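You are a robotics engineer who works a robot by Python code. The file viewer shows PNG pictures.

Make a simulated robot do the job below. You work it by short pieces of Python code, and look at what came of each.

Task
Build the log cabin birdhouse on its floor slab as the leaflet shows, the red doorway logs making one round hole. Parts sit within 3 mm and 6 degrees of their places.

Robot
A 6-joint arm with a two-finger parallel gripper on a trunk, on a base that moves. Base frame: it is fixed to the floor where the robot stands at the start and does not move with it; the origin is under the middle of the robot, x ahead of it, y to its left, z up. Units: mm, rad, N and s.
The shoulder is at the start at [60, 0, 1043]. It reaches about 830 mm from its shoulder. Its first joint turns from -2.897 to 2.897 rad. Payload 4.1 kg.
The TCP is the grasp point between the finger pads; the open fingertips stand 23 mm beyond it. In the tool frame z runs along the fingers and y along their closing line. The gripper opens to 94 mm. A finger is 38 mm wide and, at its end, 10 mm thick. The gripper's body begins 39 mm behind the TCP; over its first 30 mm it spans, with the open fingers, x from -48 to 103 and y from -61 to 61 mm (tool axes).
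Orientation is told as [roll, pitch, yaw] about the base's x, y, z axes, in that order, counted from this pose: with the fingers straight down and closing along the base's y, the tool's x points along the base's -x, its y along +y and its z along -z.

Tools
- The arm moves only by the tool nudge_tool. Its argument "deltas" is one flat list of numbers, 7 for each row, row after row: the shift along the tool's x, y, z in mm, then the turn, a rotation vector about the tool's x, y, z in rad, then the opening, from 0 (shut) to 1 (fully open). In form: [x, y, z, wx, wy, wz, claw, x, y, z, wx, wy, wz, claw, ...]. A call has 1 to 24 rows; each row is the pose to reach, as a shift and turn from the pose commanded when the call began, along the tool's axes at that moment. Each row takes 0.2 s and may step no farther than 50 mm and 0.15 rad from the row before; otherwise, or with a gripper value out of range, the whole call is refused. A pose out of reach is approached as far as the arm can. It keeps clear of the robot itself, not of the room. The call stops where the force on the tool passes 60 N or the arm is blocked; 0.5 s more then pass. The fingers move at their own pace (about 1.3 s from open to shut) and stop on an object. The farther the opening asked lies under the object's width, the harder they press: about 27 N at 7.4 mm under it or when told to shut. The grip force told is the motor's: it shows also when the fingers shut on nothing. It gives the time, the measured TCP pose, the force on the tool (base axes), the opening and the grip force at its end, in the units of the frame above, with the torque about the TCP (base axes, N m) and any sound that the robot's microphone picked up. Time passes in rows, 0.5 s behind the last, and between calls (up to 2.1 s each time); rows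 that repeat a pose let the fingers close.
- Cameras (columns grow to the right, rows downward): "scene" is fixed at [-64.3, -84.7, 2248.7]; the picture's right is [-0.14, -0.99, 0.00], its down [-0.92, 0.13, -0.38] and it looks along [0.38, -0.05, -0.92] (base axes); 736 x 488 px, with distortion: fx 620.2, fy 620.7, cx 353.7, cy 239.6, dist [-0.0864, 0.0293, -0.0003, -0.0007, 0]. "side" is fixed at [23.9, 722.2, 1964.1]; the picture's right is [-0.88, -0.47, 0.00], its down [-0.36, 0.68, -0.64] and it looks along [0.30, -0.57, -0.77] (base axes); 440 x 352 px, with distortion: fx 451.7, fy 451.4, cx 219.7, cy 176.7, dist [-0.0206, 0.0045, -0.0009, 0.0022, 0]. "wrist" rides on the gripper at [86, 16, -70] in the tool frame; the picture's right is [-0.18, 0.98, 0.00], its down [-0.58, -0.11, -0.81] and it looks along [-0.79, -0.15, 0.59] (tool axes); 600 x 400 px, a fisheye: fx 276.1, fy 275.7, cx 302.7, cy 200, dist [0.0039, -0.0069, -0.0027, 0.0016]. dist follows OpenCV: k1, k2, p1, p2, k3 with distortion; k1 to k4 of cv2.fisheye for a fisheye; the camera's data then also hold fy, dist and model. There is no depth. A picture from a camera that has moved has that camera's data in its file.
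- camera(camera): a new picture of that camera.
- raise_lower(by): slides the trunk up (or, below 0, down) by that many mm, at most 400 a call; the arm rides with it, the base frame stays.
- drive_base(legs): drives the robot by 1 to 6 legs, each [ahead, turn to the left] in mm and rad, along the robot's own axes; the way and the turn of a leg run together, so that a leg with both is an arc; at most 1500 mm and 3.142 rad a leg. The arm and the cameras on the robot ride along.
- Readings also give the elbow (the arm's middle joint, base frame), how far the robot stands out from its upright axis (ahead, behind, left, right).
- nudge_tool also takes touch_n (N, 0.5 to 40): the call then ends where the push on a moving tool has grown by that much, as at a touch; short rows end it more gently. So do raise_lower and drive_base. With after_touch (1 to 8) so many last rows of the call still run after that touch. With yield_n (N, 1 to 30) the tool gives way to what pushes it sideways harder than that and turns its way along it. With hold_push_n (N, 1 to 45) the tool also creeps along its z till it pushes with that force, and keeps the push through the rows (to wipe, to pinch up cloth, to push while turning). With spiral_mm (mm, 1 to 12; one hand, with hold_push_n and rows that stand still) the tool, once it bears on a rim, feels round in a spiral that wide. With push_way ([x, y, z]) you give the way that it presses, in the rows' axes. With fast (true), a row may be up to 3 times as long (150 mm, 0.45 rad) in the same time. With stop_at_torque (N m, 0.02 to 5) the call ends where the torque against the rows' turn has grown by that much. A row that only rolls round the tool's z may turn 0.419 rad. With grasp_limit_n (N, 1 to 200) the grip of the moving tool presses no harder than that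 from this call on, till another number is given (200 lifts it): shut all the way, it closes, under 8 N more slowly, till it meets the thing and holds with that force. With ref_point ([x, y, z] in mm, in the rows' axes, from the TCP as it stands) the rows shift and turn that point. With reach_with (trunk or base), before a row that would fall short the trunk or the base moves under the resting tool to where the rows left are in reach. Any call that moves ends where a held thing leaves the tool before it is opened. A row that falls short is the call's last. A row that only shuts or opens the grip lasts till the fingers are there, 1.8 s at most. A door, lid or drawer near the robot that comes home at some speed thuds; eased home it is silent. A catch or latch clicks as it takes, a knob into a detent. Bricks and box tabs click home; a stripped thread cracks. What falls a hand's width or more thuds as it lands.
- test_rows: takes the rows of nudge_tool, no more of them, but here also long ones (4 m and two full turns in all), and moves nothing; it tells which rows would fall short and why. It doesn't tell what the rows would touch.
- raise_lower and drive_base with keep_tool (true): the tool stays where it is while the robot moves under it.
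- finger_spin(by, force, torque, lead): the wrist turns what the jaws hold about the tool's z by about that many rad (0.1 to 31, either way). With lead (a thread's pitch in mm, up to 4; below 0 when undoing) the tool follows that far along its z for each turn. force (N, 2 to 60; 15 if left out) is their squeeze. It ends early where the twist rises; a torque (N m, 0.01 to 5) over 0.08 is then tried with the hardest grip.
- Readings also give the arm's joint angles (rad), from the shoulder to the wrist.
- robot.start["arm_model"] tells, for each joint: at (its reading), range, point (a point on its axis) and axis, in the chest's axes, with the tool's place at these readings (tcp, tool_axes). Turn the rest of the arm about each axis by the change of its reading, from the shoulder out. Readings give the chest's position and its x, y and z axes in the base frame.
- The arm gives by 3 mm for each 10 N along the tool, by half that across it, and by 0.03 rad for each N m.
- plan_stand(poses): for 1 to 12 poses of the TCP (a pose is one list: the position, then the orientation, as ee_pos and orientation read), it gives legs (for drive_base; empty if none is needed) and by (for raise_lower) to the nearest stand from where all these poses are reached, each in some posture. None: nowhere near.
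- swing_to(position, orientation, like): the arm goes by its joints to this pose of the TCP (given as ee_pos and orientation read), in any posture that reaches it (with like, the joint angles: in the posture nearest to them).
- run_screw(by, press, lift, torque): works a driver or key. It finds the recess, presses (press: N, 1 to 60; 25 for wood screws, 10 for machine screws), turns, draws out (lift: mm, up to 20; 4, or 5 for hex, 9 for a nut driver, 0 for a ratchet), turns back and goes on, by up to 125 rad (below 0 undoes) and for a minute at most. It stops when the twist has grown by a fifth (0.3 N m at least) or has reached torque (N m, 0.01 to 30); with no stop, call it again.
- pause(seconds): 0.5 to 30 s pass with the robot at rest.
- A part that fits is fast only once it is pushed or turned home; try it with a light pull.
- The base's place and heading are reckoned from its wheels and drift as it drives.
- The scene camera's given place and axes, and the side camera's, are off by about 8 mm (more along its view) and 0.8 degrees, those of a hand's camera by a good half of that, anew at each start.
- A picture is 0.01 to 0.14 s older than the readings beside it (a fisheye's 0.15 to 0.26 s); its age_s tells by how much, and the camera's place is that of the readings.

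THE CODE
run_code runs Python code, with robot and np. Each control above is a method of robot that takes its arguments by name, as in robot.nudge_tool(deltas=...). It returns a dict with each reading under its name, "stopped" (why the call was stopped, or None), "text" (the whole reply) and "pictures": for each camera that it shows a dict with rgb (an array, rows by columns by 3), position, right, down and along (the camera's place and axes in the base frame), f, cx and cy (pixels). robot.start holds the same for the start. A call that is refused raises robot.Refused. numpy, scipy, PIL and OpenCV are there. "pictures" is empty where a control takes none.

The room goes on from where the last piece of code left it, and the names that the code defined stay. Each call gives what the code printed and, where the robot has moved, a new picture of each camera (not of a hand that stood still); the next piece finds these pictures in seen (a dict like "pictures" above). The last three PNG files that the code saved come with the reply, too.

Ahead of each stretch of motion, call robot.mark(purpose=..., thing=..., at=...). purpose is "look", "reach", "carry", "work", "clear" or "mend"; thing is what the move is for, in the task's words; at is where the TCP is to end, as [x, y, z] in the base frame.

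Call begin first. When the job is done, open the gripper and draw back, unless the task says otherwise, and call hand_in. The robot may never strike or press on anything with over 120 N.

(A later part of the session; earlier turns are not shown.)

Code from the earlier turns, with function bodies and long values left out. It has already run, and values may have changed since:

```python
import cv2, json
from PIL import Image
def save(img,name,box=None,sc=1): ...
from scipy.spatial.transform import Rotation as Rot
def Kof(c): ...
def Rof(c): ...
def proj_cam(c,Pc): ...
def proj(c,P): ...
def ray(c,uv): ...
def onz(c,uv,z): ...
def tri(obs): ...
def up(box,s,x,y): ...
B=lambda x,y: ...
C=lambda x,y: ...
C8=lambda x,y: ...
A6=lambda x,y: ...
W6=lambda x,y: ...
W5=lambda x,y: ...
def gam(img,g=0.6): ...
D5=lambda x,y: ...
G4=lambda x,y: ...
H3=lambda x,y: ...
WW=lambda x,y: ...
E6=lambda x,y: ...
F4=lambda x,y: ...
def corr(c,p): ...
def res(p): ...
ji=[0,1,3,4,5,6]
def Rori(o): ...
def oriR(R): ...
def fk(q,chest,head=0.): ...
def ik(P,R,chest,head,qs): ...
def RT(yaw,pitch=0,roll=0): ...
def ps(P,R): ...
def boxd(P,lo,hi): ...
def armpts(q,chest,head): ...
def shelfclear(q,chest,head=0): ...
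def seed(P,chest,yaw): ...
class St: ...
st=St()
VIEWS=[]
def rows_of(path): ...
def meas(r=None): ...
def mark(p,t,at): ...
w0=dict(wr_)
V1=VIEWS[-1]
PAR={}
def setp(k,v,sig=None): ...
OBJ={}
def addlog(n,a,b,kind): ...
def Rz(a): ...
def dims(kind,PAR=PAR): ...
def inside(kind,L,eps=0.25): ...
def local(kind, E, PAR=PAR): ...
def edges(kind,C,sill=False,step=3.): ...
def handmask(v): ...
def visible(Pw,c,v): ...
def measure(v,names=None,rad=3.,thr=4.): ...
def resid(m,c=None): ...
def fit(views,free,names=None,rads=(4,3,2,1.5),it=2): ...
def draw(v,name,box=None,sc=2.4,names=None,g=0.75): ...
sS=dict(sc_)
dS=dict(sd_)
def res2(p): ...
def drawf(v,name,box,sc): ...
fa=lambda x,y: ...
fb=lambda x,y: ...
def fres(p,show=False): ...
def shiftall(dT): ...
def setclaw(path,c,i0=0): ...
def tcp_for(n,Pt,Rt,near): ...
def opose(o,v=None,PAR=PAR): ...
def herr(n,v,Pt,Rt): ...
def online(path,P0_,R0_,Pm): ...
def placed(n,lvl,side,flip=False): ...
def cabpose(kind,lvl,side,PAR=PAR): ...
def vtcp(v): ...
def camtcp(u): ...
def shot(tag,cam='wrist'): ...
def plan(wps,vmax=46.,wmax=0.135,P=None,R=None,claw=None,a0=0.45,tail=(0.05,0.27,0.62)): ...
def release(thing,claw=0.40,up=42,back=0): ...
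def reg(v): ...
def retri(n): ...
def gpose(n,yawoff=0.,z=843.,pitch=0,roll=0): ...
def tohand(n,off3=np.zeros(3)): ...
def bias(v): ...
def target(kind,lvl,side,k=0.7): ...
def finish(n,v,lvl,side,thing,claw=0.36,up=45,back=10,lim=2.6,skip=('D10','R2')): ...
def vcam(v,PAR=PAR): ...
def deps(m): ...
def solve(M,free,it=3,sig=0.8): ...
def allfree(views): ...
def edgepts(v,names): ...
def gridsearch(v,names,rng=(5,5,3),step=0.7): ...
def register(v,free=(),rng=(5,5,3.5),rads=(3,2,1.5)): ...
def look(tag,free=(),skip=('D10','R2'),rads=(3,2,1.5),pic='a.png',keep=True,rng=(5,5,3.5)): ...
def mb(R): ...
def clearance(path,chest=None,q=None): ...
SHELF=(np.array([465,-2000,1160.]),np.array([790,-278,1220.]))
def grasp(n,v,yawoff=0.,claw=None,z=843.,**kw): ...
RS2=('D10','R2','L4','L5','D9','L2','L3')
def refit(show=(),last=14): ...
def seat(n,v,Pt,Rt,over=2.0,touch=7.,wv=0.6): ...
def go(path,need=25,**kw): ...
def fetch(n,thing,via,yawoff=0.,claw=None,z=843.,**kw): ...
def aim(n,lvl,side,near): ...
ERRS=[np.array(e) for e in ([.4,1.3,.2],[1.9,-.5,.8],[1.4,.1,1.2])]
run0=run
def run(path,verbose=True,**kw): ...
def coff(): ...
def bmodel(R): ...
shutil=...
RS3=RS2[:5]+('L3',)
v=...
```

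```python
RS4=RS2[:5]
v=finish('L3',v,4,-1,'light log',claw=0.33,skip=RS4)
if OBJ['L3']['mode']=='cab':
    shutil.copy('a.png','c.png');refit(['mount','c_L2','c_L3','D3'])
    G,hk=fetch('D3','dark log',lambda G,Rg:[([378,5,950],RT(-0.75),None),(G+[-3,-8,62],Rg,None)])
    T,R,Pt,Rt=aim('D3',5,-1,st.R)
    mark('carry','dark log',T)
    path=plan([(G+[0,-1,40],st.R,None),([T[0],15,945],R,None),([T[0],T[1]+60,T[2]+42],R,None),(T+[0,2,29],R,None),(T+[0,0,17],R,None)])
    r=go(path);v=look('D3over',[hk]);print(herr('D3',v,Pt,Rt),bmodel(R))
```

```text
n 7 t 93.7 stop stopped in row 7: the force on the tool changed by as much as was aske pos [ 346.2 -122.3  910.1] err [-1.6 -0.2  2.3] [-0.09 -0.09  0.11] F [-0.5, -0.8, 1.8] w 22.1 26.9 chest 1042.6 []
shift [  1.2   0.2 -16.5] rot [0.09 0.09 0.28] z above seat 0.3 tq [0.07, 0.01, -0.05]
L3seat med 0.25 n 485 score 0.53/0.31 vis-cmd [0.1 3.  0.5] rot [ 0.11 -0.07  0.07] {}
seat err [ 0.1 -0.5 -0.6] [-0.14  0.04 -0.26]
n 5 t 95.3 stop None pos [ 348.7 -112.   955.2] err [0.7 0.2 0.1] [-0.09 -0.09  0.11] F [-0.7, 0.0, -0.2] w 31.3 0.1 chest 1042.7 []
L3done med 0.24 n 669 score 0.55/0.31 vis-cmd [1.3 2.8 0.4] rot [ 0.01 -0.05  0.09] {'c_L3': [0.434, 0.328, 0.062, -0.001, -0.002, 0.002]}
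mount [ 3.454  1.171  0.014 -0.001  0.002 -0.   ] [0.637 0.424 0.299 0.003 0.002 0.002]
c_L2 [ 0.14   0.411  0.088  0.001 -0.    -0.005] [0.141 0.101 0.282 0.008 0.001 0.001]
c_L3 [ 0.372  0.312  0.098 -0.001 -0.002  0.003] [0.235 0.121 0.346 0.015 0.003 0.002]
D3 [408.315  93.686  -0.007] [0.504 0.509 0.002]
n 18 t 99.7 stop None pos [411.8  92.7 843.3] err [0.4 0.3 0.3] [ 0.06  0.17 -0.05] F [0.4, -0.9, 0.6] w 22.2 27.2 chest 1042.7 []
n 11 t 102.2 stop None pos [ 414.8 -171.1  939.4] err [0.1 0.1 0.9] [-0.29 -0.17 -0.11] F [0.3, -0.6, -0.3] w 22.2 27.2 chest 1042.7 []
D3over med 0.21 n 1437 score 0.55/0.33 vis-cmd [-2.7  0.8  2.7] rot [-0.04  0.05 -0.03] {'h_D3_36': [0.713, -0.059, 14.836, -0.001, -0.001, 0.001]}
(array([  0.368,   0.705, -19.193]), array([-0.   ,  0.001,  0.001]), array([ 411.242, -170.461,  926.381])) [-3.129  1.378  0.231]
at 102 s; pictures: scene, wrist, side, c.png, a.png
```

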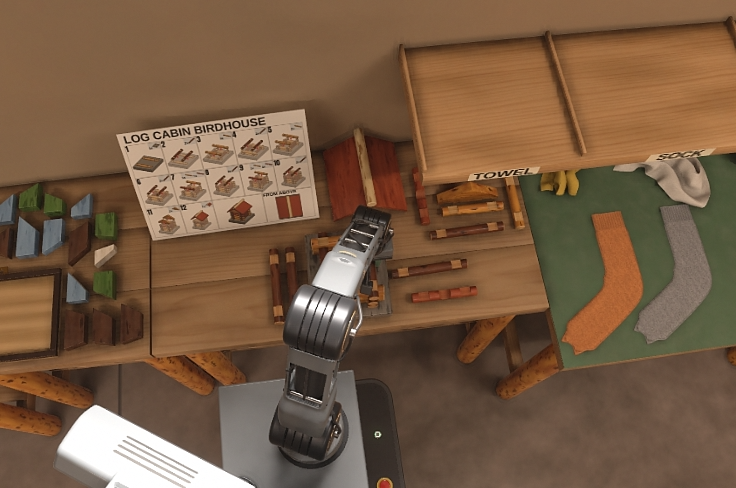

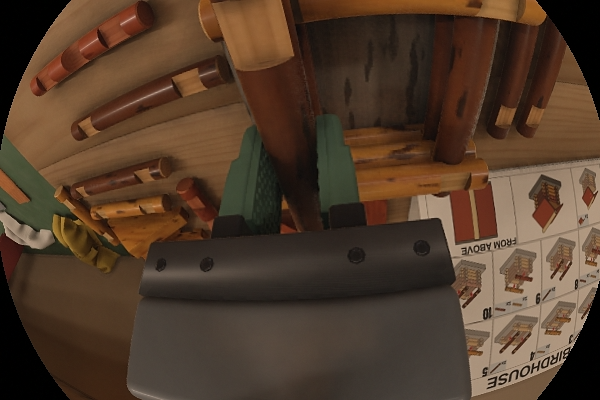

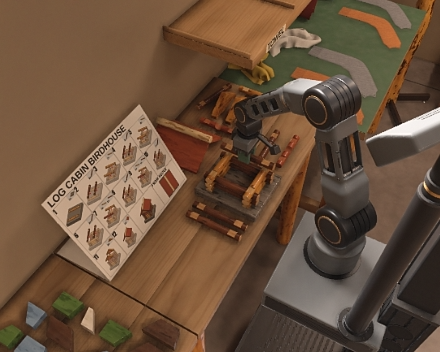

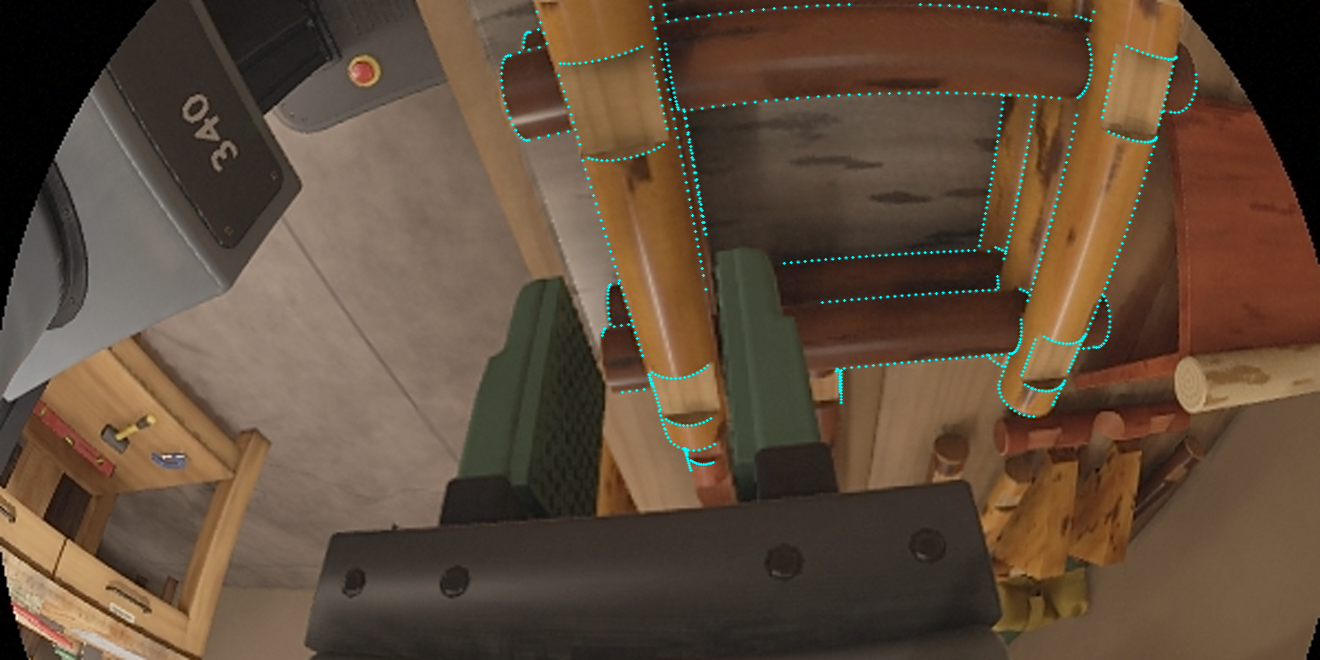

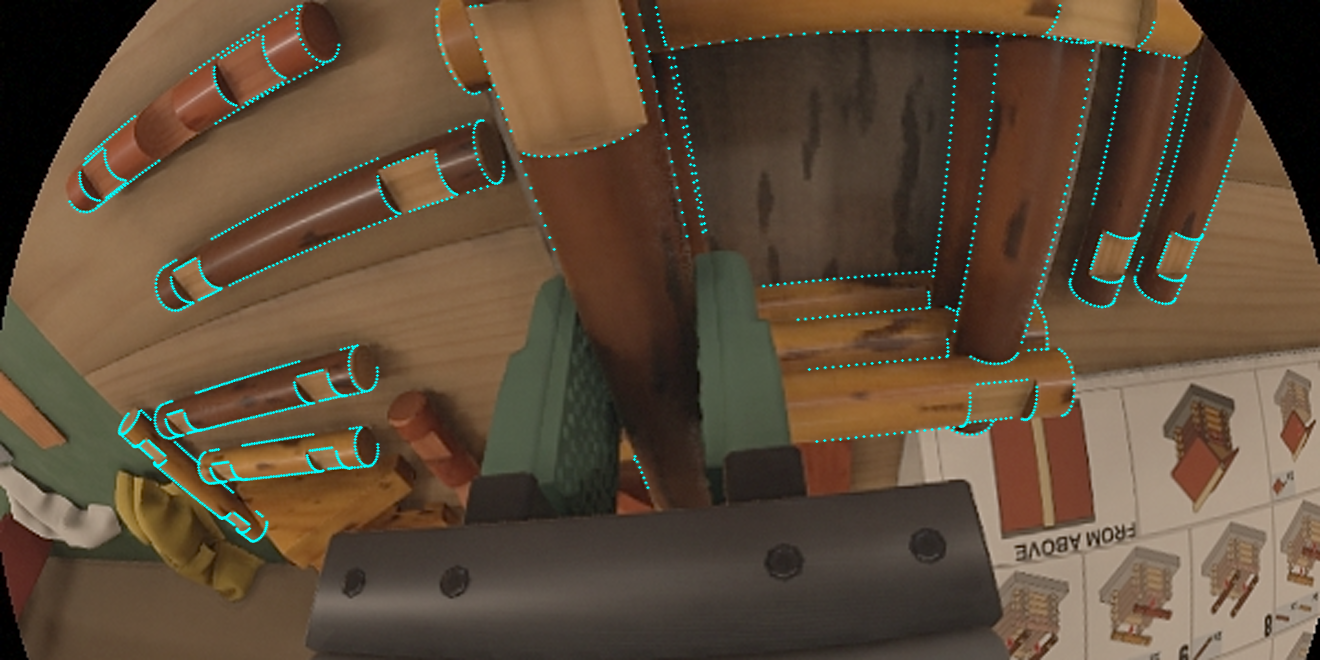

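```python
def seat(n,v,Pt,Rt,over=2.0,touch=7.,wv=0.6):
    e,w,Ph=herr(n,v,Pt,Rt)
    w=w*[.7,.7,.7]
    dR=Rot.from_rotvec(w).as_matrix();Tm,_=vtcp(v)
    shift=e+(dR@(Tm-Ph)-(Tm-Ph))+(1-wv)*(bias(v)-bmodel(st.R))
    Pe=st.P+shift;Re=dR@st.R;h=-shift[2]
    hs=[x for x in (h*0.5+5.5,9,6,3.5,1.2,-0.6,-over) if x<h-0.5]
    r=run([(Pe+[0,0,x],Re,st.claw) for x in hs],touch_n=touch)
    print('shift',shift.round(1),'rot',np.degrees(w).round(2),'z above seat %.1f'%(r['ee_pos'][2]-Pe[2]),'tq',r['ft_torque'])
    return r,r['ee_pos'][2]-Pe[2]
v=finish('D3',v,5,-1,'dark log',claw=0.33)
if OBJ['D3']['mode']=='cab':
    shutil.copy('a.png','c.png')
    G,hk=fetch('D2','dark log',lambda G,Rg:[([407,-50,965],Rg,None),(G+[0,-10,85],Rg,None)])
    T,R,Pt,Rt=aim('D2',5,1,st.R)
    mark('carry','dark log',T)
    path=plan([(G+[0,-1,45],st.R,None),([T[0],T[1]+70,T[2]+36],R,None),(T+[0,4,31],R,None),(T+[0,0,17],R,None)])
    r=go(path);v=look('D2over',[hk]);print(herr('D2',v,Pt,Rt),bmodel(R))
```

```text
n 7 t 103.8 stop None pos [ 417.1 -170.8  921.9] err [ 1.9 -0.1  3.6] [-0.27  0.15 -0.05] F [-0.5, -1.3, 5.0] w 22.2 26.6 chest 1042.8 []
shift [  0.5   0.5 -18.2] rot [-0.01  0.02  0.05] z above seat 1.6 tq [-0.02, 0.14, 0.04]
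D3seat med 0.22 n 1362 score 0.56/0.35 vis-cmd [-2.2  1.1  3.8] rot [-0.    0.09 -0.08] {}
seat err [-0.7 -0.1 -0.1] [-0.04 -0.03  0.08]
n 5 t 106.3 stop None pos [ 405.8 -170.8  962.8] err [ 0.6 -0.3 -0.5] [-0.27  0.15 -0.05] F [0.4, 0.3, 0.1] w 31.1 0.0 chest 1042.7 []
D3done med 0.22 n 1605 score 0.56/0.34 vis-cmd [-2.3  0.2 -0. ] rot [ 0.02  0.07 -0.06] {'c_D3': [0.519, 0.384, -0.074, 0.013, -0.001, -0.0]}
n 11 t 109.3 stop None pos [410.3  53.4 843.8] err [-0.9  1.   0.9] [0.   0.   0.18] F [0.4, 0.0, -0.1] w 22.1 26.6 chest 1042.7 []
n 8 t 111.4 stop None pos [417.  -72.8 941.2] err [-0.1 -1.7  2.7] [-0.   -0.11 -0.05] F [0.0, -0.5, -0.3] w 22.1 27.4 chest 1042.7 []
D2over med 0.23 n 1097 score 0.55/0.30 vis-cmd [-3.7  0.6  3.7] rot [0.12 0.01 0.03] {'h_D2_39': [-0.2, -0.026, 14.347, -0.001, -0.0, 0.0]}
(array([  0.068,   0.833, -20.492]), array([-0.003, -0.   , -0.001]), array([413.607, -70.489, 927.781])) [-3.487  1.043  0.568]
at 111 s; pictures: scene, wrist, side, c.png, a.png
```

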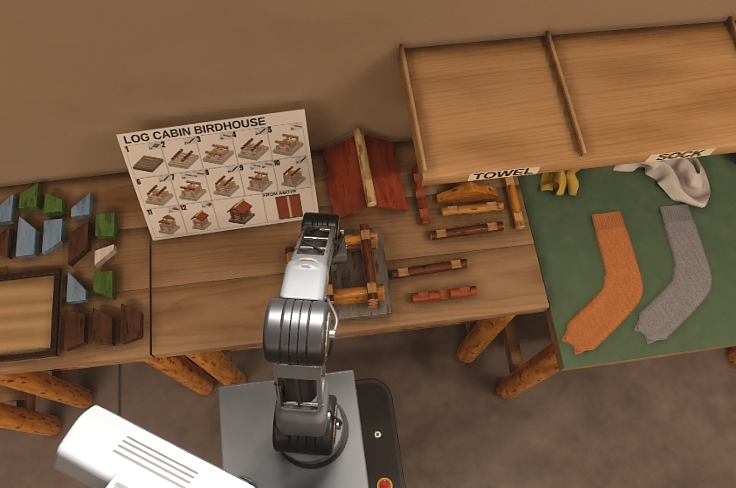

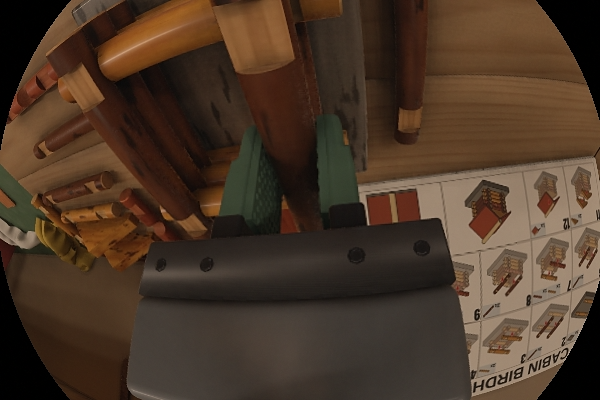

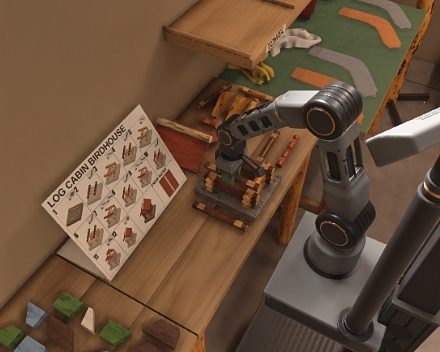

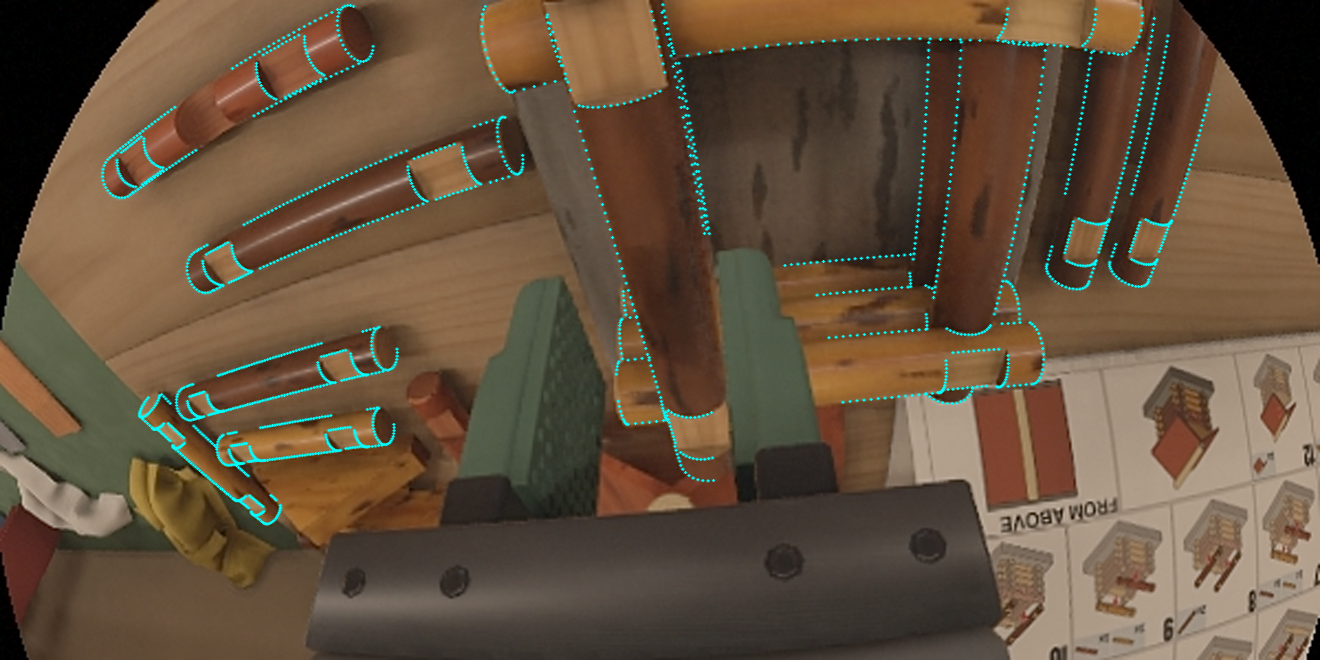

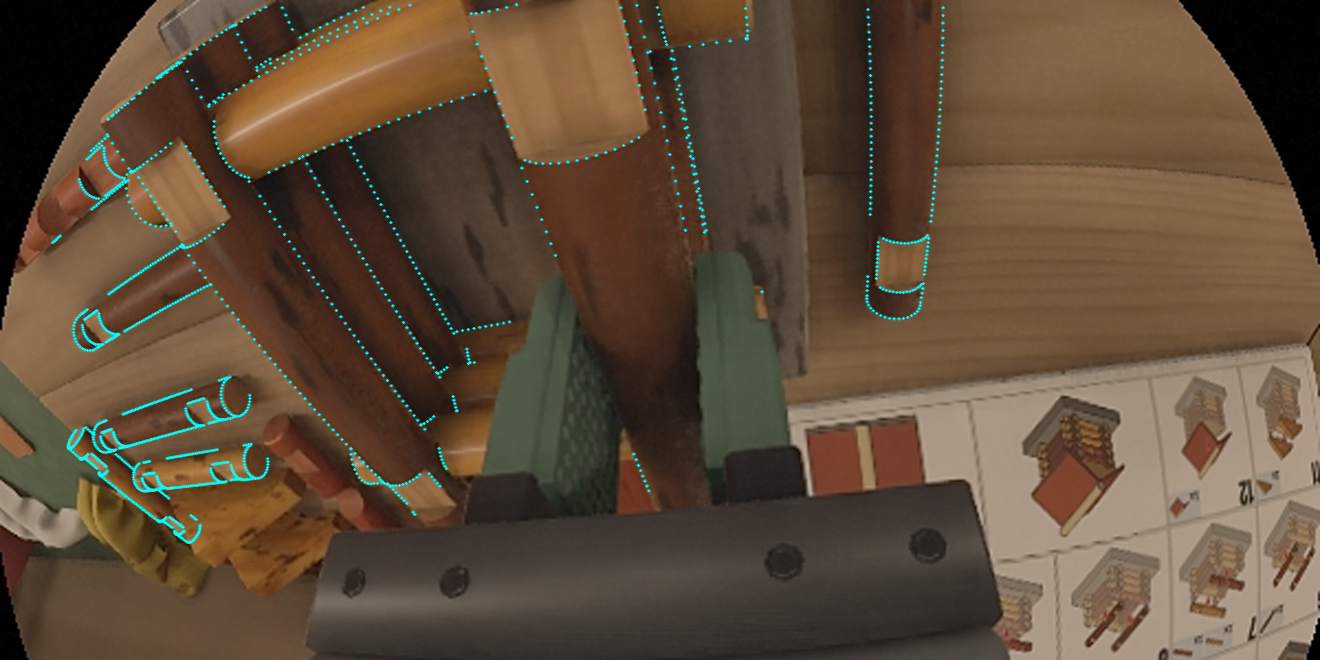

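```python
v=finish('D2',v,5,1,'dark log',claw=0.36)
refit(['mount','c_D3','c_D2'])
save(gam(w0['rgb'],.55),'b.png',(160,0,600,120),3.4)
s2=shot('step6','scene');d2=shot('step6','side')
save(gam(s2['rgb'],.55),'c.png',(150,310,600,488),3.3)
```

```text
n 7 t 113.5 stop stopped in row 7: the force on the tool changed by as much as was aske pos [416.8 -71.6 920.7] err [-0.3 -1.2  3.5] [ 0.11  0.   -0.03] F [0.7, -0.2, 2.5] w 22.1 26.8 chest 1042.6 []
shift [ -0.    0.7 -19.3] rot [-0.11 -0.   -0.02] z above seat 1.5 tq [0.0, 0.05, 0.01]
D2seat med 0.27 n 1005 score 0.51/0.30 vis-cmd [-3.3  1.3  1.3] rot [0.26 0.05 0.04] {}
seat err [-0.3 -0.6 -0.3] [-0.19 -0.05 -0.02]
n 5 t 115.3 stop None pos [407.7 -69.2 965.9] err [0.6 0.9 0.2] [ 0.11  0.   -0.03] F [-0.3, 0.2, -0.3] w 34.3 0.0 chest 1042.7 []
D2done med 0.23 n 1284 score 0.53/0.33 vis-cmd [-1.9  1.5  0.4] rot [ 0.28 -0.04  0.08] {'c_D2': [0.108, 0.283, 0.244, 0.005, -0.001, 0.001]}
mount [ 3.221  1.04   0.011 -0.001  0.001 -0.001] [0.643 0.434 0.299 0.003 0.002 0.002]
c_D3 [ 0.355  0.476  0.119  0.009  0.001 -0.001] [0.103 0.128 0.265 0.008 0.002 0.001]
c_D2 [ 0.165  0.342  0.227  0.005 -0.001  0.   ] [0.245 0.14  0.344 0.015 0.003 0.002]
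at 115 s; pictures: scene, wrist, side, a.png, b.png, c.png
```

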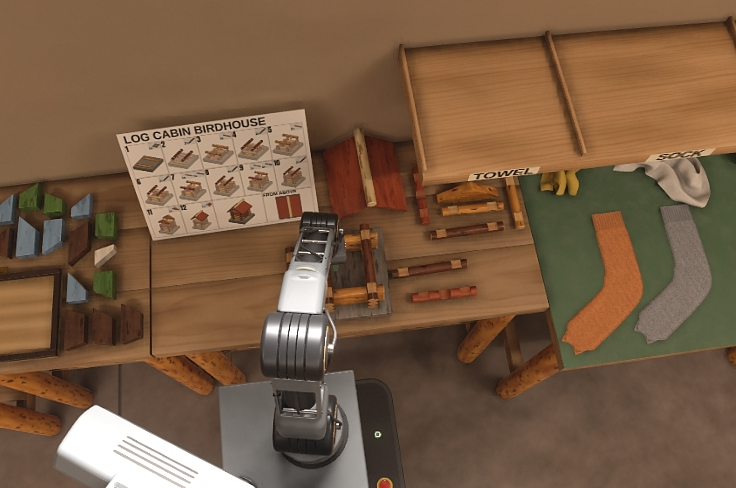

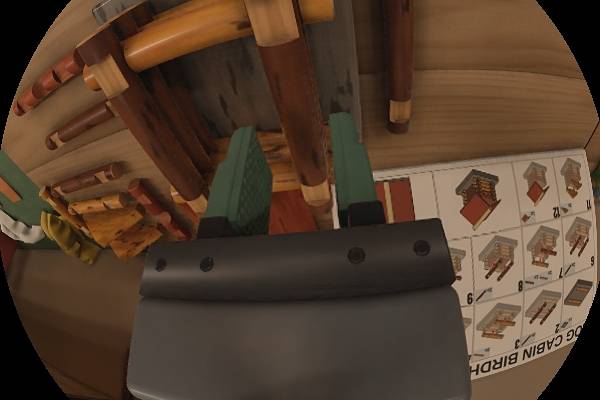

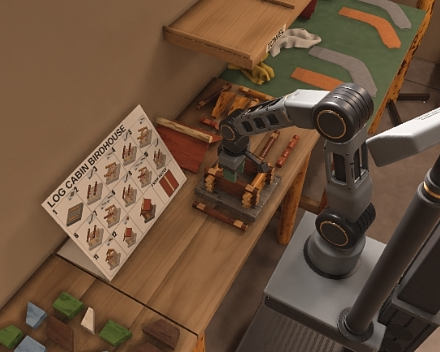

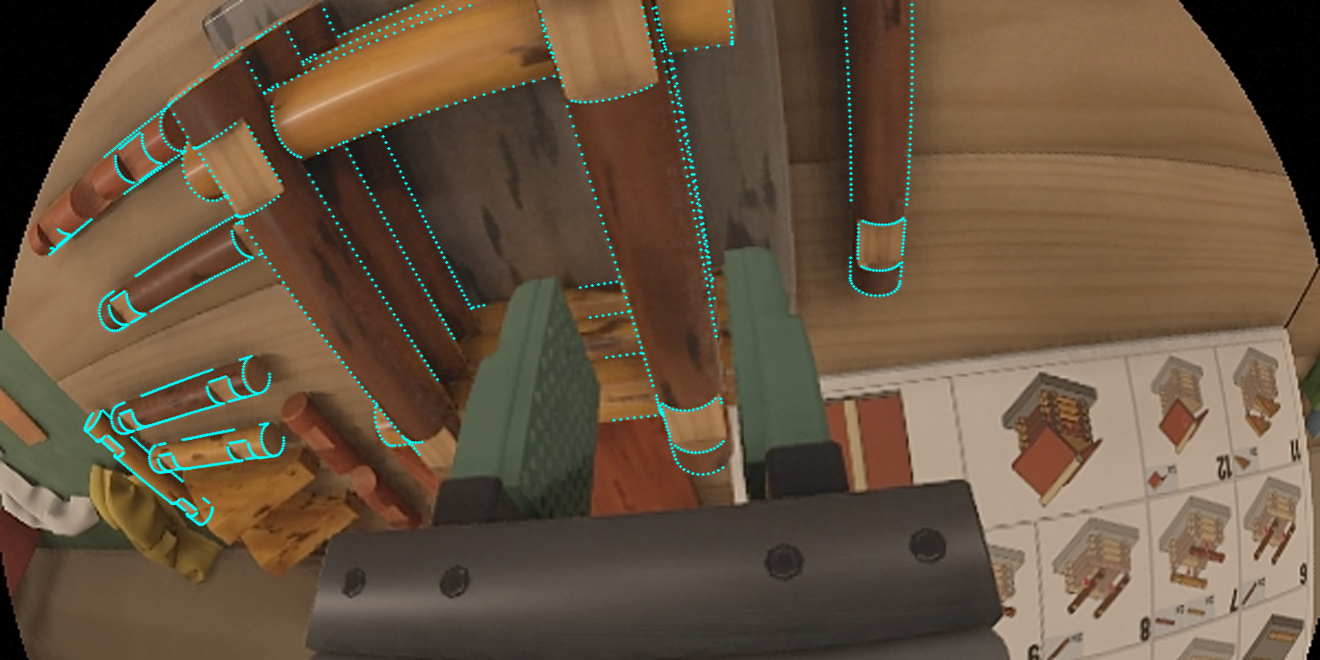

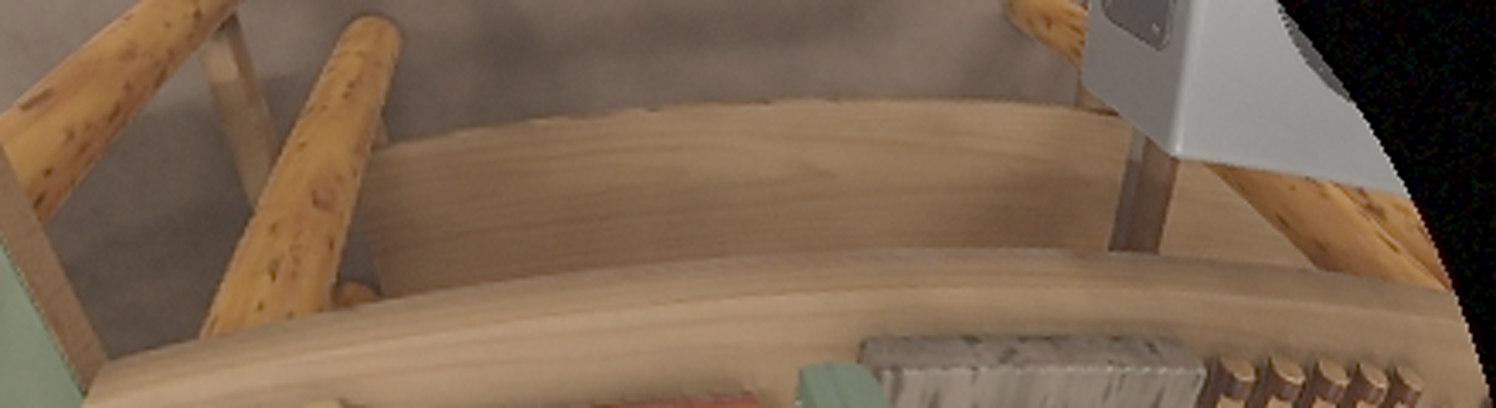

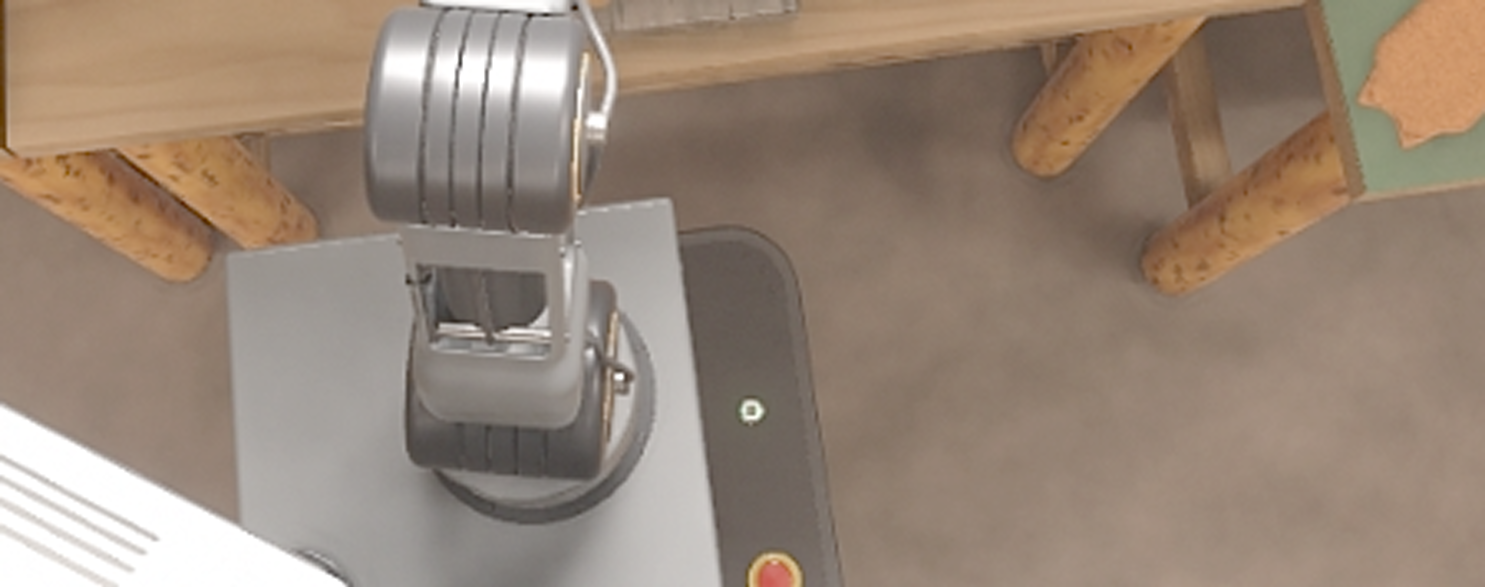

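```python
cw,csn,csd=vcam(w0),vcam(sS),vcam(dS)
K3=lambda x,y: up((150,310),3.3,x,y); U3=lambda x,y: up((160,0),3.4,x,y)
print('R leg foot',onz(csn,[K3(1013,152),K3(1045,178),K3(1068,165)],0).round(0), onz(cw,[U3(370,15),U3(402,42),U3(345,35)],0).round(0),onz(csd,[G4(305,865),G4(330,897),G4(360,885)],0).round(0))
print('L leg foot',onz(csn,[K3(318,228),K3(290,245)],0).round(0),onz(cw,[U3(1005,10)],0).round(0))
print('green foot',onz(csn,[K3(1142,265),K3(1172,295)],0).round(0))
for z in (100,150,200,250,300,350):
    print(z,'shelf',onz(cw,[U3(378,148),U3(750,102),U3(1120,116),U3(365,235)],z)[:,:2].round(0).tolist(),'Rstr',onz(csn,[K3(1040,45)],z)[0,:2].round(0),onz(cw,[U3(385,130)],z)[0,:2].round(0),'Lstr',onz(csn,[K3(268,140)],z)[0,:2].round(0),onz(cw,[U3(1076,100)],z)[0,:2].round(0),'base',onz(csn,[K3(685,232),K3(740,226),K3(778,245),K3(800,285),K3(845,580)],z)[:,:2].round(0).tolist())
print('plat',onz(csn,[K3(228,253),K3(669,198)],868).round(0))
print('table edge lower',[onz(cw,[U3(750,262)],z)[0].round(0) for z in (740,760,780)],onz(cw,[U3(750,300)],817))
print('leg up',[ (z,onz(csn,[K3(1085,37)],z)[0,:2].round(0),onz(csn,[K3(1200,20)],z)[0,:2].round(0)) for z in (200,300,400)])
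```

```text
R leg foot [[ 330. -501.    0.]
 [ 297. -531.    0.]
 [ 307. -559.    0.]] [[ 300. -530.    0.]
 [ 345. -501.    0.]
 [ 319. -566.    0.]] [[ 372. -534.   -0.]
 [ 325. -505.    0.]
 [ 299. -540.   -0.]]
L leg foot [[344. 268.   0.]
 [329. 300.   0.]] [[350. 266.   0.]]
green foot [[ 189. -619.    0.]
 [ 153. -645.    0.]]
100 shelf [[446.0, -545.0], [449.0, -107.0], [456.0, 401.0], [560.0, -591.0]] Rstr [ 423. -533.] [ 425. -532.] Lstr [425. 299.] [439. 329.] base [[274.0, -128.0], [273.0, -185.0], [248.0, -222.0], [205.0, -239.0], [-87.0, -241.0]]
150 shelf [[428.0, -536.0], [430.0, -118.0], [437.0, 367.0], [537.0, -579.0]] Rstr [ 411. -522.] [ 407. -523.] Lstr [414. 291.] [421. 297.] base [[266.0, -127.0], [265.0, -183.0], [241.0, -219.0], [198.0, -235.0], [-87.0, -237.0]]
200 shelf [[409.0, -527.0], [412.0, -129.0], [418.0, 332.0], [513.0, -568.0]] Rstr [ 400. -512.] [ 390. -514.] Lstr [403. 282.] [403. 266.] base [[258.0, -126.0], [257.0, -181.0], [234.0, -215.0], [192.0, -231.0], [-86.0, -233.0]]
250 shelf [[391.0, -517.0], [393.0, -139.0], [399.0, 298.0], [489.0, -556.0]] Rstr [ 389. -502.] [ 372. -505.] Lstr [391. 273.] [385. 235.] base [[251.0, -125.0], [249.0, -178.0], [227.0, -212.0], [186.0, -228.0], [-86.0, -230.0]]
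300 shelf [[372.0, -508.0], [375.0, -150.0], [380.0, 263.0], [465.0, -545.0]] Rstr [ 378. -491.] [ 355. -497.] Lstr [380. 264.] [366. 204.] base [[243.0, -123.0], [242.0, -176.0], [219.0, -209.0], [180.0, -224.0], [-85.0, -226.0]]
350 shelf [[354.0, -498.0], [356.0, -161.0], [361.0, 229.0], [441.0, -533.0]] Rstr [ 366. -481.] [ 337. -488.] Lstr [368. 255.] [348. 173.] base [[235.0, -122.0], [234.0, -173.0], [212.0, -206.0], [174.0, -220.0], [-84.0, -222.0]]
plat [[ 178.  195.  868.]
 [ 178. -104.  868.]]
table edge lower [array([ 302., -249.,  740.]), array([ 291., -253.,  760.]), array([ 279., -258.,  780.])] [[ 277.608 -265.709  817.   ]]
leg up [(200, array([ 402., -560.]), array([ 404., -682.])), (300, array([ 380., -536.]), array([ 381., -653.])), (400, array([ 357., -513.]), array([ 359., -624.]))]
at 115 s; pictures: none, as the robot has not moved
```

```python
for k in ('L4','L5','D9','D10','R1','R2','D8','D1'): print(k,PAR[k])
def qseed(P,chest,R):
    best=None;a=-np.arctan2(P[1]-chest[1],P[0]-chest[0]-60)
    yaw=oriR(R)[2]
    for q4,q5 in ((0,1.2),(1.2,1.3),(-1.2,1.3)):
        for q6 in (-2,0,2):
            q,e=ik(np.array(P,float),R,chest,0,np.array([a,0.4,1.5,q4,q5,q6]))
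            sc_=e*10+abs(q[3])*.1+(q[4]<0)*1
            if best is None or sc_<best[0]: best=(sc_,q,e)
    return best[1],best[2]
def tableclear(q,chest,head=0):
    P,r=armpts(q,chest,head);return (boxd(P,np.array([278,-2000,775.]),np.array([790,2000,817.]))-r).min()
for ch in ([88,-225,830],[88,-225,860],[70,-215,830]):
    print(ch)
    for k,(x,y,R) in {'L4':(560,-565,RT(0)),'L5':(549,-454,RT(-1.57)),'D9':(491,-428,RT(-1.57)),'D10':(703,-473,RT(-1.8)),'R2':(599,-332,RT(0)),'R2t':(599,-332,RT(0,-.25)),'G1':(587,-453,RT(-1.57)),'G2':(644,-453,RT(-1.57)),'D8':(404,-319,RT(-1.57))}.items():
        s=''
        for z in (843,880,915):
            q,e=ik(np.array([x,y,z]),R,ch,0,seed([x,y],ch,oriR(R)[2]));s+='%d/%d%s '%(shelfclear(q,ch),tableclear(q,ch),'' if e<1 else ' X%d'%e)
        print('  ',k,s)
ch=[88,-225,830]
print(RT(0,-.25)[:,2],RT(-1.57,.78)[:,2],RT(-1.57,.78)[:,0])
for yaw in (-1.57,1.57):
  for Y in (-343,-420):
    for pit,z in ((.785,849),(-.785,930),(1.25,900),(1.57,894)):
        q,e=qseed([345,Y,z],ch,RT(yaw,pit));print(yaw,Y,pit,q.round(2),round(e,1),int(shelfclear(q,ch)),int(tableclear(q,ch)),fk(q,ch)[2][4].round(0))
```

```text
L4 [ 558.935 -565.265   -0.011]
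L5 [ 547.794 -453.44     1.551]
D9 [ 490.16  -428.3      1.588]
D10 [ 702.18  -471.845    1.339]
R1 [ 335.502 -343.316    1.564]
R2 [ 598.997 -331.551   -0.014]
D8 [ 403.415 -319.363    1.601]
D1 [407.858  13.29   -0.008]
[88, -225, 830]
   L4 56/51 36/55 15/56 
   L5 46/50 25/64 3/64 
   D9 64/51 40/68 13/68 
   D10 90/20 58/13 25/5 X6 
   R2 32/50 15/62 -2/63 
   R2t 45/48 25/66 3/66 
   G1 40/51 22/59 3/59 
   G2 44/47 30/47 17/47 
   D8 107/51 74/68 46/68 
[88, -225, 860]
   L4 42/50 23/71 3/71 
   L5 34/51 15/74 -4/74 
   D9 55/51 33/74 8/74 
   D10 64/45 58/44 23/37 
   R2 18/51 2/74 -15/74 
   R2t 32/48 14/74 -4/74 
   G1 26/51 9/72 -9/73 
   G2 26/50 13/66 -1/66 
   D8 104/50 74/74 46/74 
[70, -215, 830]
   L4 64/50 43/65 22/64 
   L5 50/51 29/77 6/78 
   D9 66/50 41/84 13/85 
   D10 95/-2 X2 61/5 X11 29/12 X21 
   R2 37/51 19/75 1/76 
   R2t 48/48 27/82 5/82 
   G1 46/50 27/71 9/71 
   G2 56/51 42/54 23/52 
   D8 107/51 74/86 46/86 
[ 0.247  0.    -0.969] [-0.001  0.703 -0.711] [-0.001  0.711  0.703]
-1.57 -343 0.785 [ 0.89 -0.05  2.25  0.46  1.6   0.53] 0.0 167 36 [ 345. -468.  974.]
-1.57 -343 -0.785 [-0.04 -0.57  2.42 -0.8   1.4   1.79] 0.0 125 68 [ 345. -218. 1055.]
-1.57 -343 1.25 [0.97 0.08 2.16 0.63 2.   0.51] 0.0 170 60 [ 345. -511.  956.]
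-1.57 -343 1.57 [0.98 0.2  2.25 0.74 2.01 0.45] 33.7 182 20 [ 338. -508.  894.]
-1.57 -420 0.785 [1.02 0.13 2.04 0.38 1.67 0.45] 0.0 163 36 [ 345. -545.  974.]
-1.57 -420 -0.785 [ 0.34 -0.52  2.39 -0.83  1.12  1.55] 0.0 114 68 [ 345. -295. 1055.]
-1.57 -420 1.25 [1.07 0.24 1.96 0.55 2.01 0.46] 19.1 171 53 [ 340. -578.  956.]
-1.57 -420 1.57 [1.09 0.32 2.05 0.67 2.01 0.44] 58.5 185 16 [ 330. -573.  899.]
1.57 -343 0.785 [-0.03 -0.43  2.57 -0.84  1.22 -1.14] 8.3 174 40 [ 355. -219.  979.]
1.57 -343 -0.785 [ 0.89 -0.16  2.1   0.48  1.83 -2.49] 0.0 114 68 [ 345. -468. 1055.]
1.57 -343 1.25 [-0.24 -0.36  2.57 -1.14  1.58 -0.9 ] 12.2 195 66 [ 359. -174.  964.]
1.57 -343 1.57 [-0.27 -0.11  2.57 -1.27  1.77 -0.65] 30.1 194 41 [ 383. -161.  906.]
1.57 -420 0.785 [ 0.34 -0.41  2.57 -0.97  0.94 -1.33] 0.7 175 36 [ 346. -295.  975.]
1.57 -420 -0.785 [ 1.02  0.04  1.9   0.4   1.89 -2.6 ] 0.0 114 68 [ 345. -545. 1055.]
1.57 -420 1.25 [ 0.14 -0.37  2.57 -1.34  1.3  -1.01] 14.7 174 67 [ 362. -255.  966.]
1.57 -420 1.57 [ 0.09 -0.12  2.57 -1.53  1.56 -0.7 ] 35.1 177 42 [ 390. -246.  909.]
at 115 s; pictures: none, as the robot has not moved
```

```python
def drawarm(v,r,name,box,sc):
    img=cv2.resize(gam(v['rgb'],.7)[box[1]:box[3],box[0]:box[2]],None,fx=sc,fy=sc,interpolation=cv2.INTER_CUBIC);c=vcam(v)
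    head=np.arctan2(r['chest axes'][0][1],r['chest axes'][0][0])
    P,rr=armpts(np.array(r['joint angles'])[ji],r['chest position'],head)
    for i in (0,7,13,14,18,22,27,34,41):
        u=(proj(c,P[i])[0]-box[:2]+.5)*sc;d=np.linalg.norm(P[i]-c['position'])
        cv2.circle(img,tuple(u.round().astype(int).tolist()),int(rr[i]/d*c['f']*sc),(255,0,0),1,cv2.LINE_AA)
    lo,hi=SHELF
    for a,b in (((lo[0],hi[1],lo[2]),(hi[0],hi[1],lo[2])),((lo[0],hi[1],lo[2]),(lo[0],-700,lo[2]))):
        for u in (proj(c,np.linspace(a,b,40))-box[:2]+.5)*sc: cv2.circle(img,tuple(u.round().astype(int).tolist()),2,(0,255,255),-1)
    Image.fromarray(img).save(name)
drawarm(d2,st.r,'a.png',(150,20,400,280),4.5);drawarm(s2,st.r,'b.png',(240,130,500,480),3.4)
```

```text
at 115 s; pictures: a.png, b.png
```

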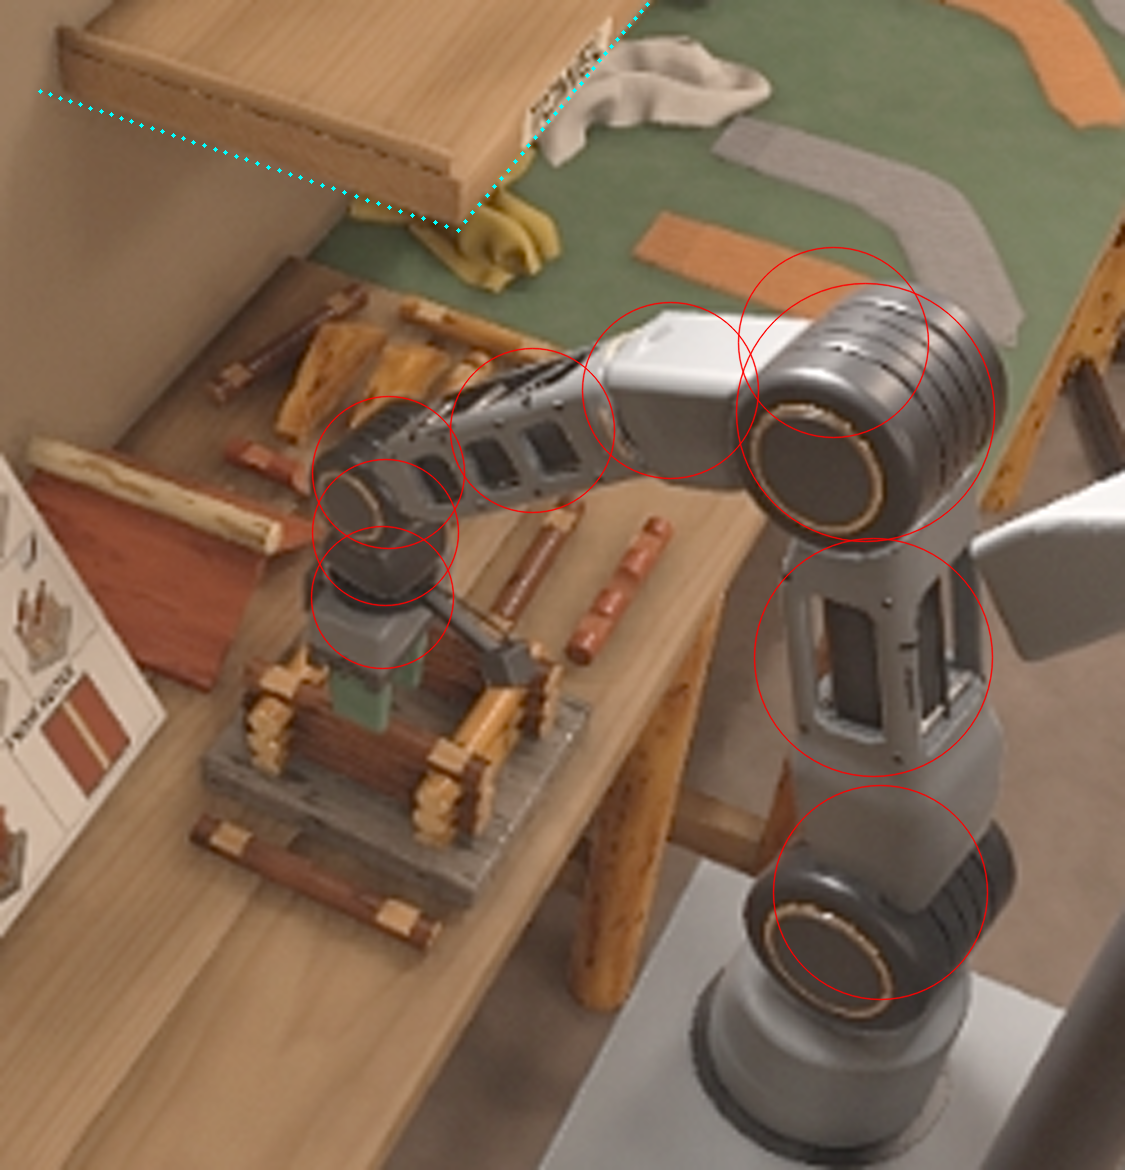

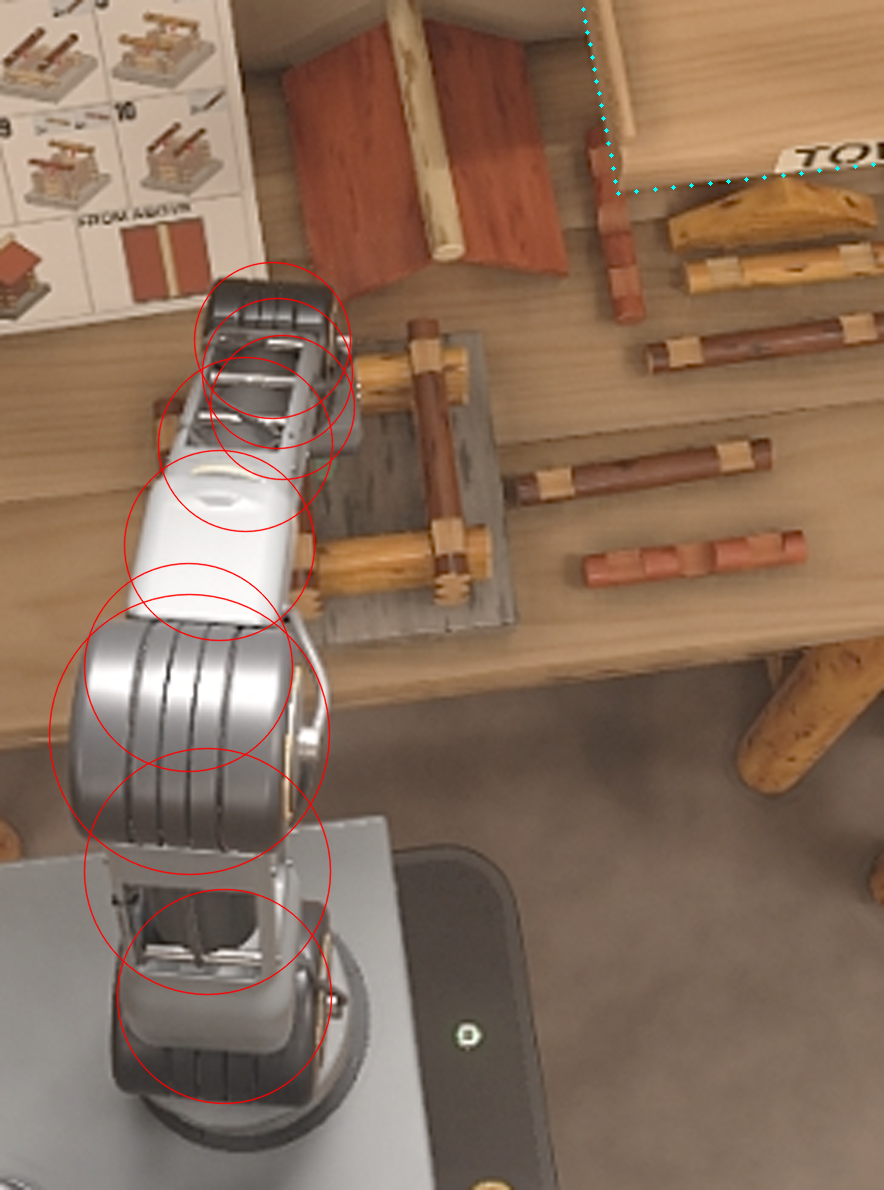

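```python
def simlegs(legs,p):
    x,y,h=p
    for a,t in legs:
        for i in range(200): h+=t/400;x+=a/200*np.cos(h);y+=a/200*np.sin(h);h+=t/400
    return np.array([x,y,h])
legs=[[0,-1.45],[163,0],[100,1.45]];print(simlegs(legs,[0,0,0]))
mark('reach','red doorway log',[378,-345,985])
r=go(plan([([290,-120,985],RT(0),0.36)]))
r=robot.raise_lower(by=-212,keep_tool=True);st.r=r;print(r['text'])
```

```text
[  88.105 -222.467    0.   ]
n 6 t 117.0 stop None pos [ 291.4 -120.3  985.8] err [ 1.4 -0.3  0.8] [-0.17  0.   -0.34] F [0.8, 0.0, 0.0] w 34.3 0.1 chest 1042.7 []
time_s: 120.5
ee_pos: [291.6, -120.9, 987.6]
orientation: [-0.003, 0.0, -0.006]
contact_force: [0.4, -0.3, 0.5]
ft_torque: [-0.01, 0.0, 0.01]
grip_width: 34.3
grip_force: 0.1
joint angles: [0.48, -0.367, 0.0, 1.967, -0.002, 1.541, -0.476]
elbow: [-9.8, 35.9, 1134.6]
trunk travel left (down, up): [-261.0, 329.0]
robot x, y, heading: [-3.0, -2.1, 0.001]
stands out: [341.0, 255.0, 268.0, 268.0]
chest position: [0.1, -0.3, 833.9]
chest axes: [[1.0, 0.0, 0.0001], [0.0, 1.0, 0.0], [-0.0001, 0.0, 1.0]]
at 121 s; pictures: scene, wrist, side
```

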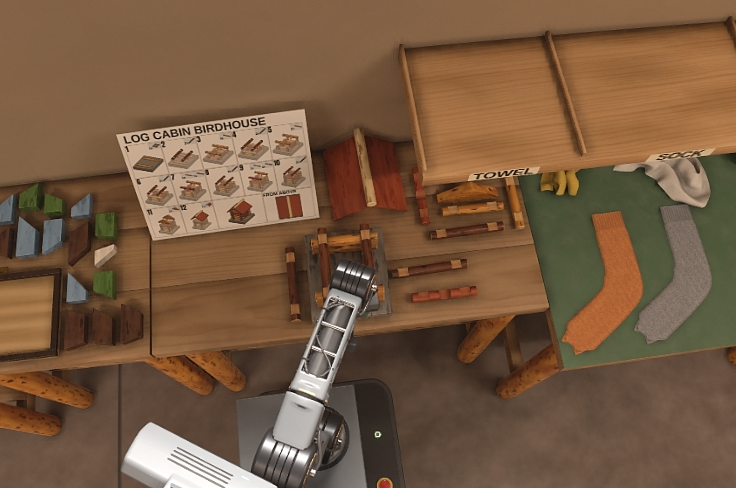

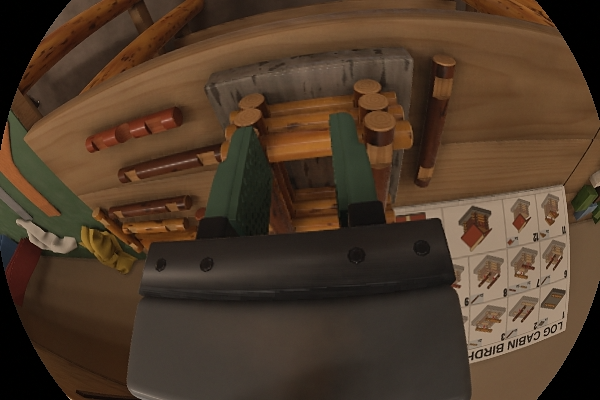

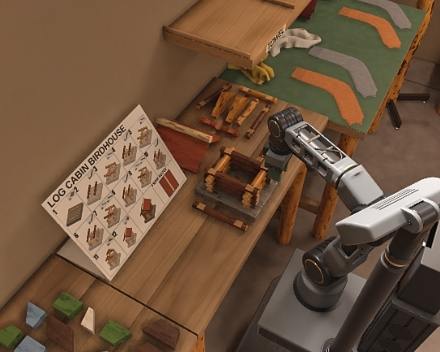

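```python
st.P,st.R=meas();ERRS.clear()
v=look('predrive',[],pic=None)
save(gam(v['rgb'],.5),'a.png',None,2.4)
u1=[u for u in VIEWS if u['tag']=='L2done'][0];u2=[u for u in VIEWS if u['tag']=='L3done'][0]
save(np.concatenate([gam(u1['rgb'],.5)[170:,400:],gam(u2['rgb'],.5)[170:,400:]],1),'b.png',None,3.6)
save(gam(V1['rgb'],.5),'c.png',(0,170,200,400),4)
```

```text
predrive med 0.25 n 1172 score 0.56/0.37 vis-cmd [-5.   1.3 -0.9] rot [ 0.26 -0.02  0.22] {}
at 121 s; pictures: a.png, b.png, c.png
```

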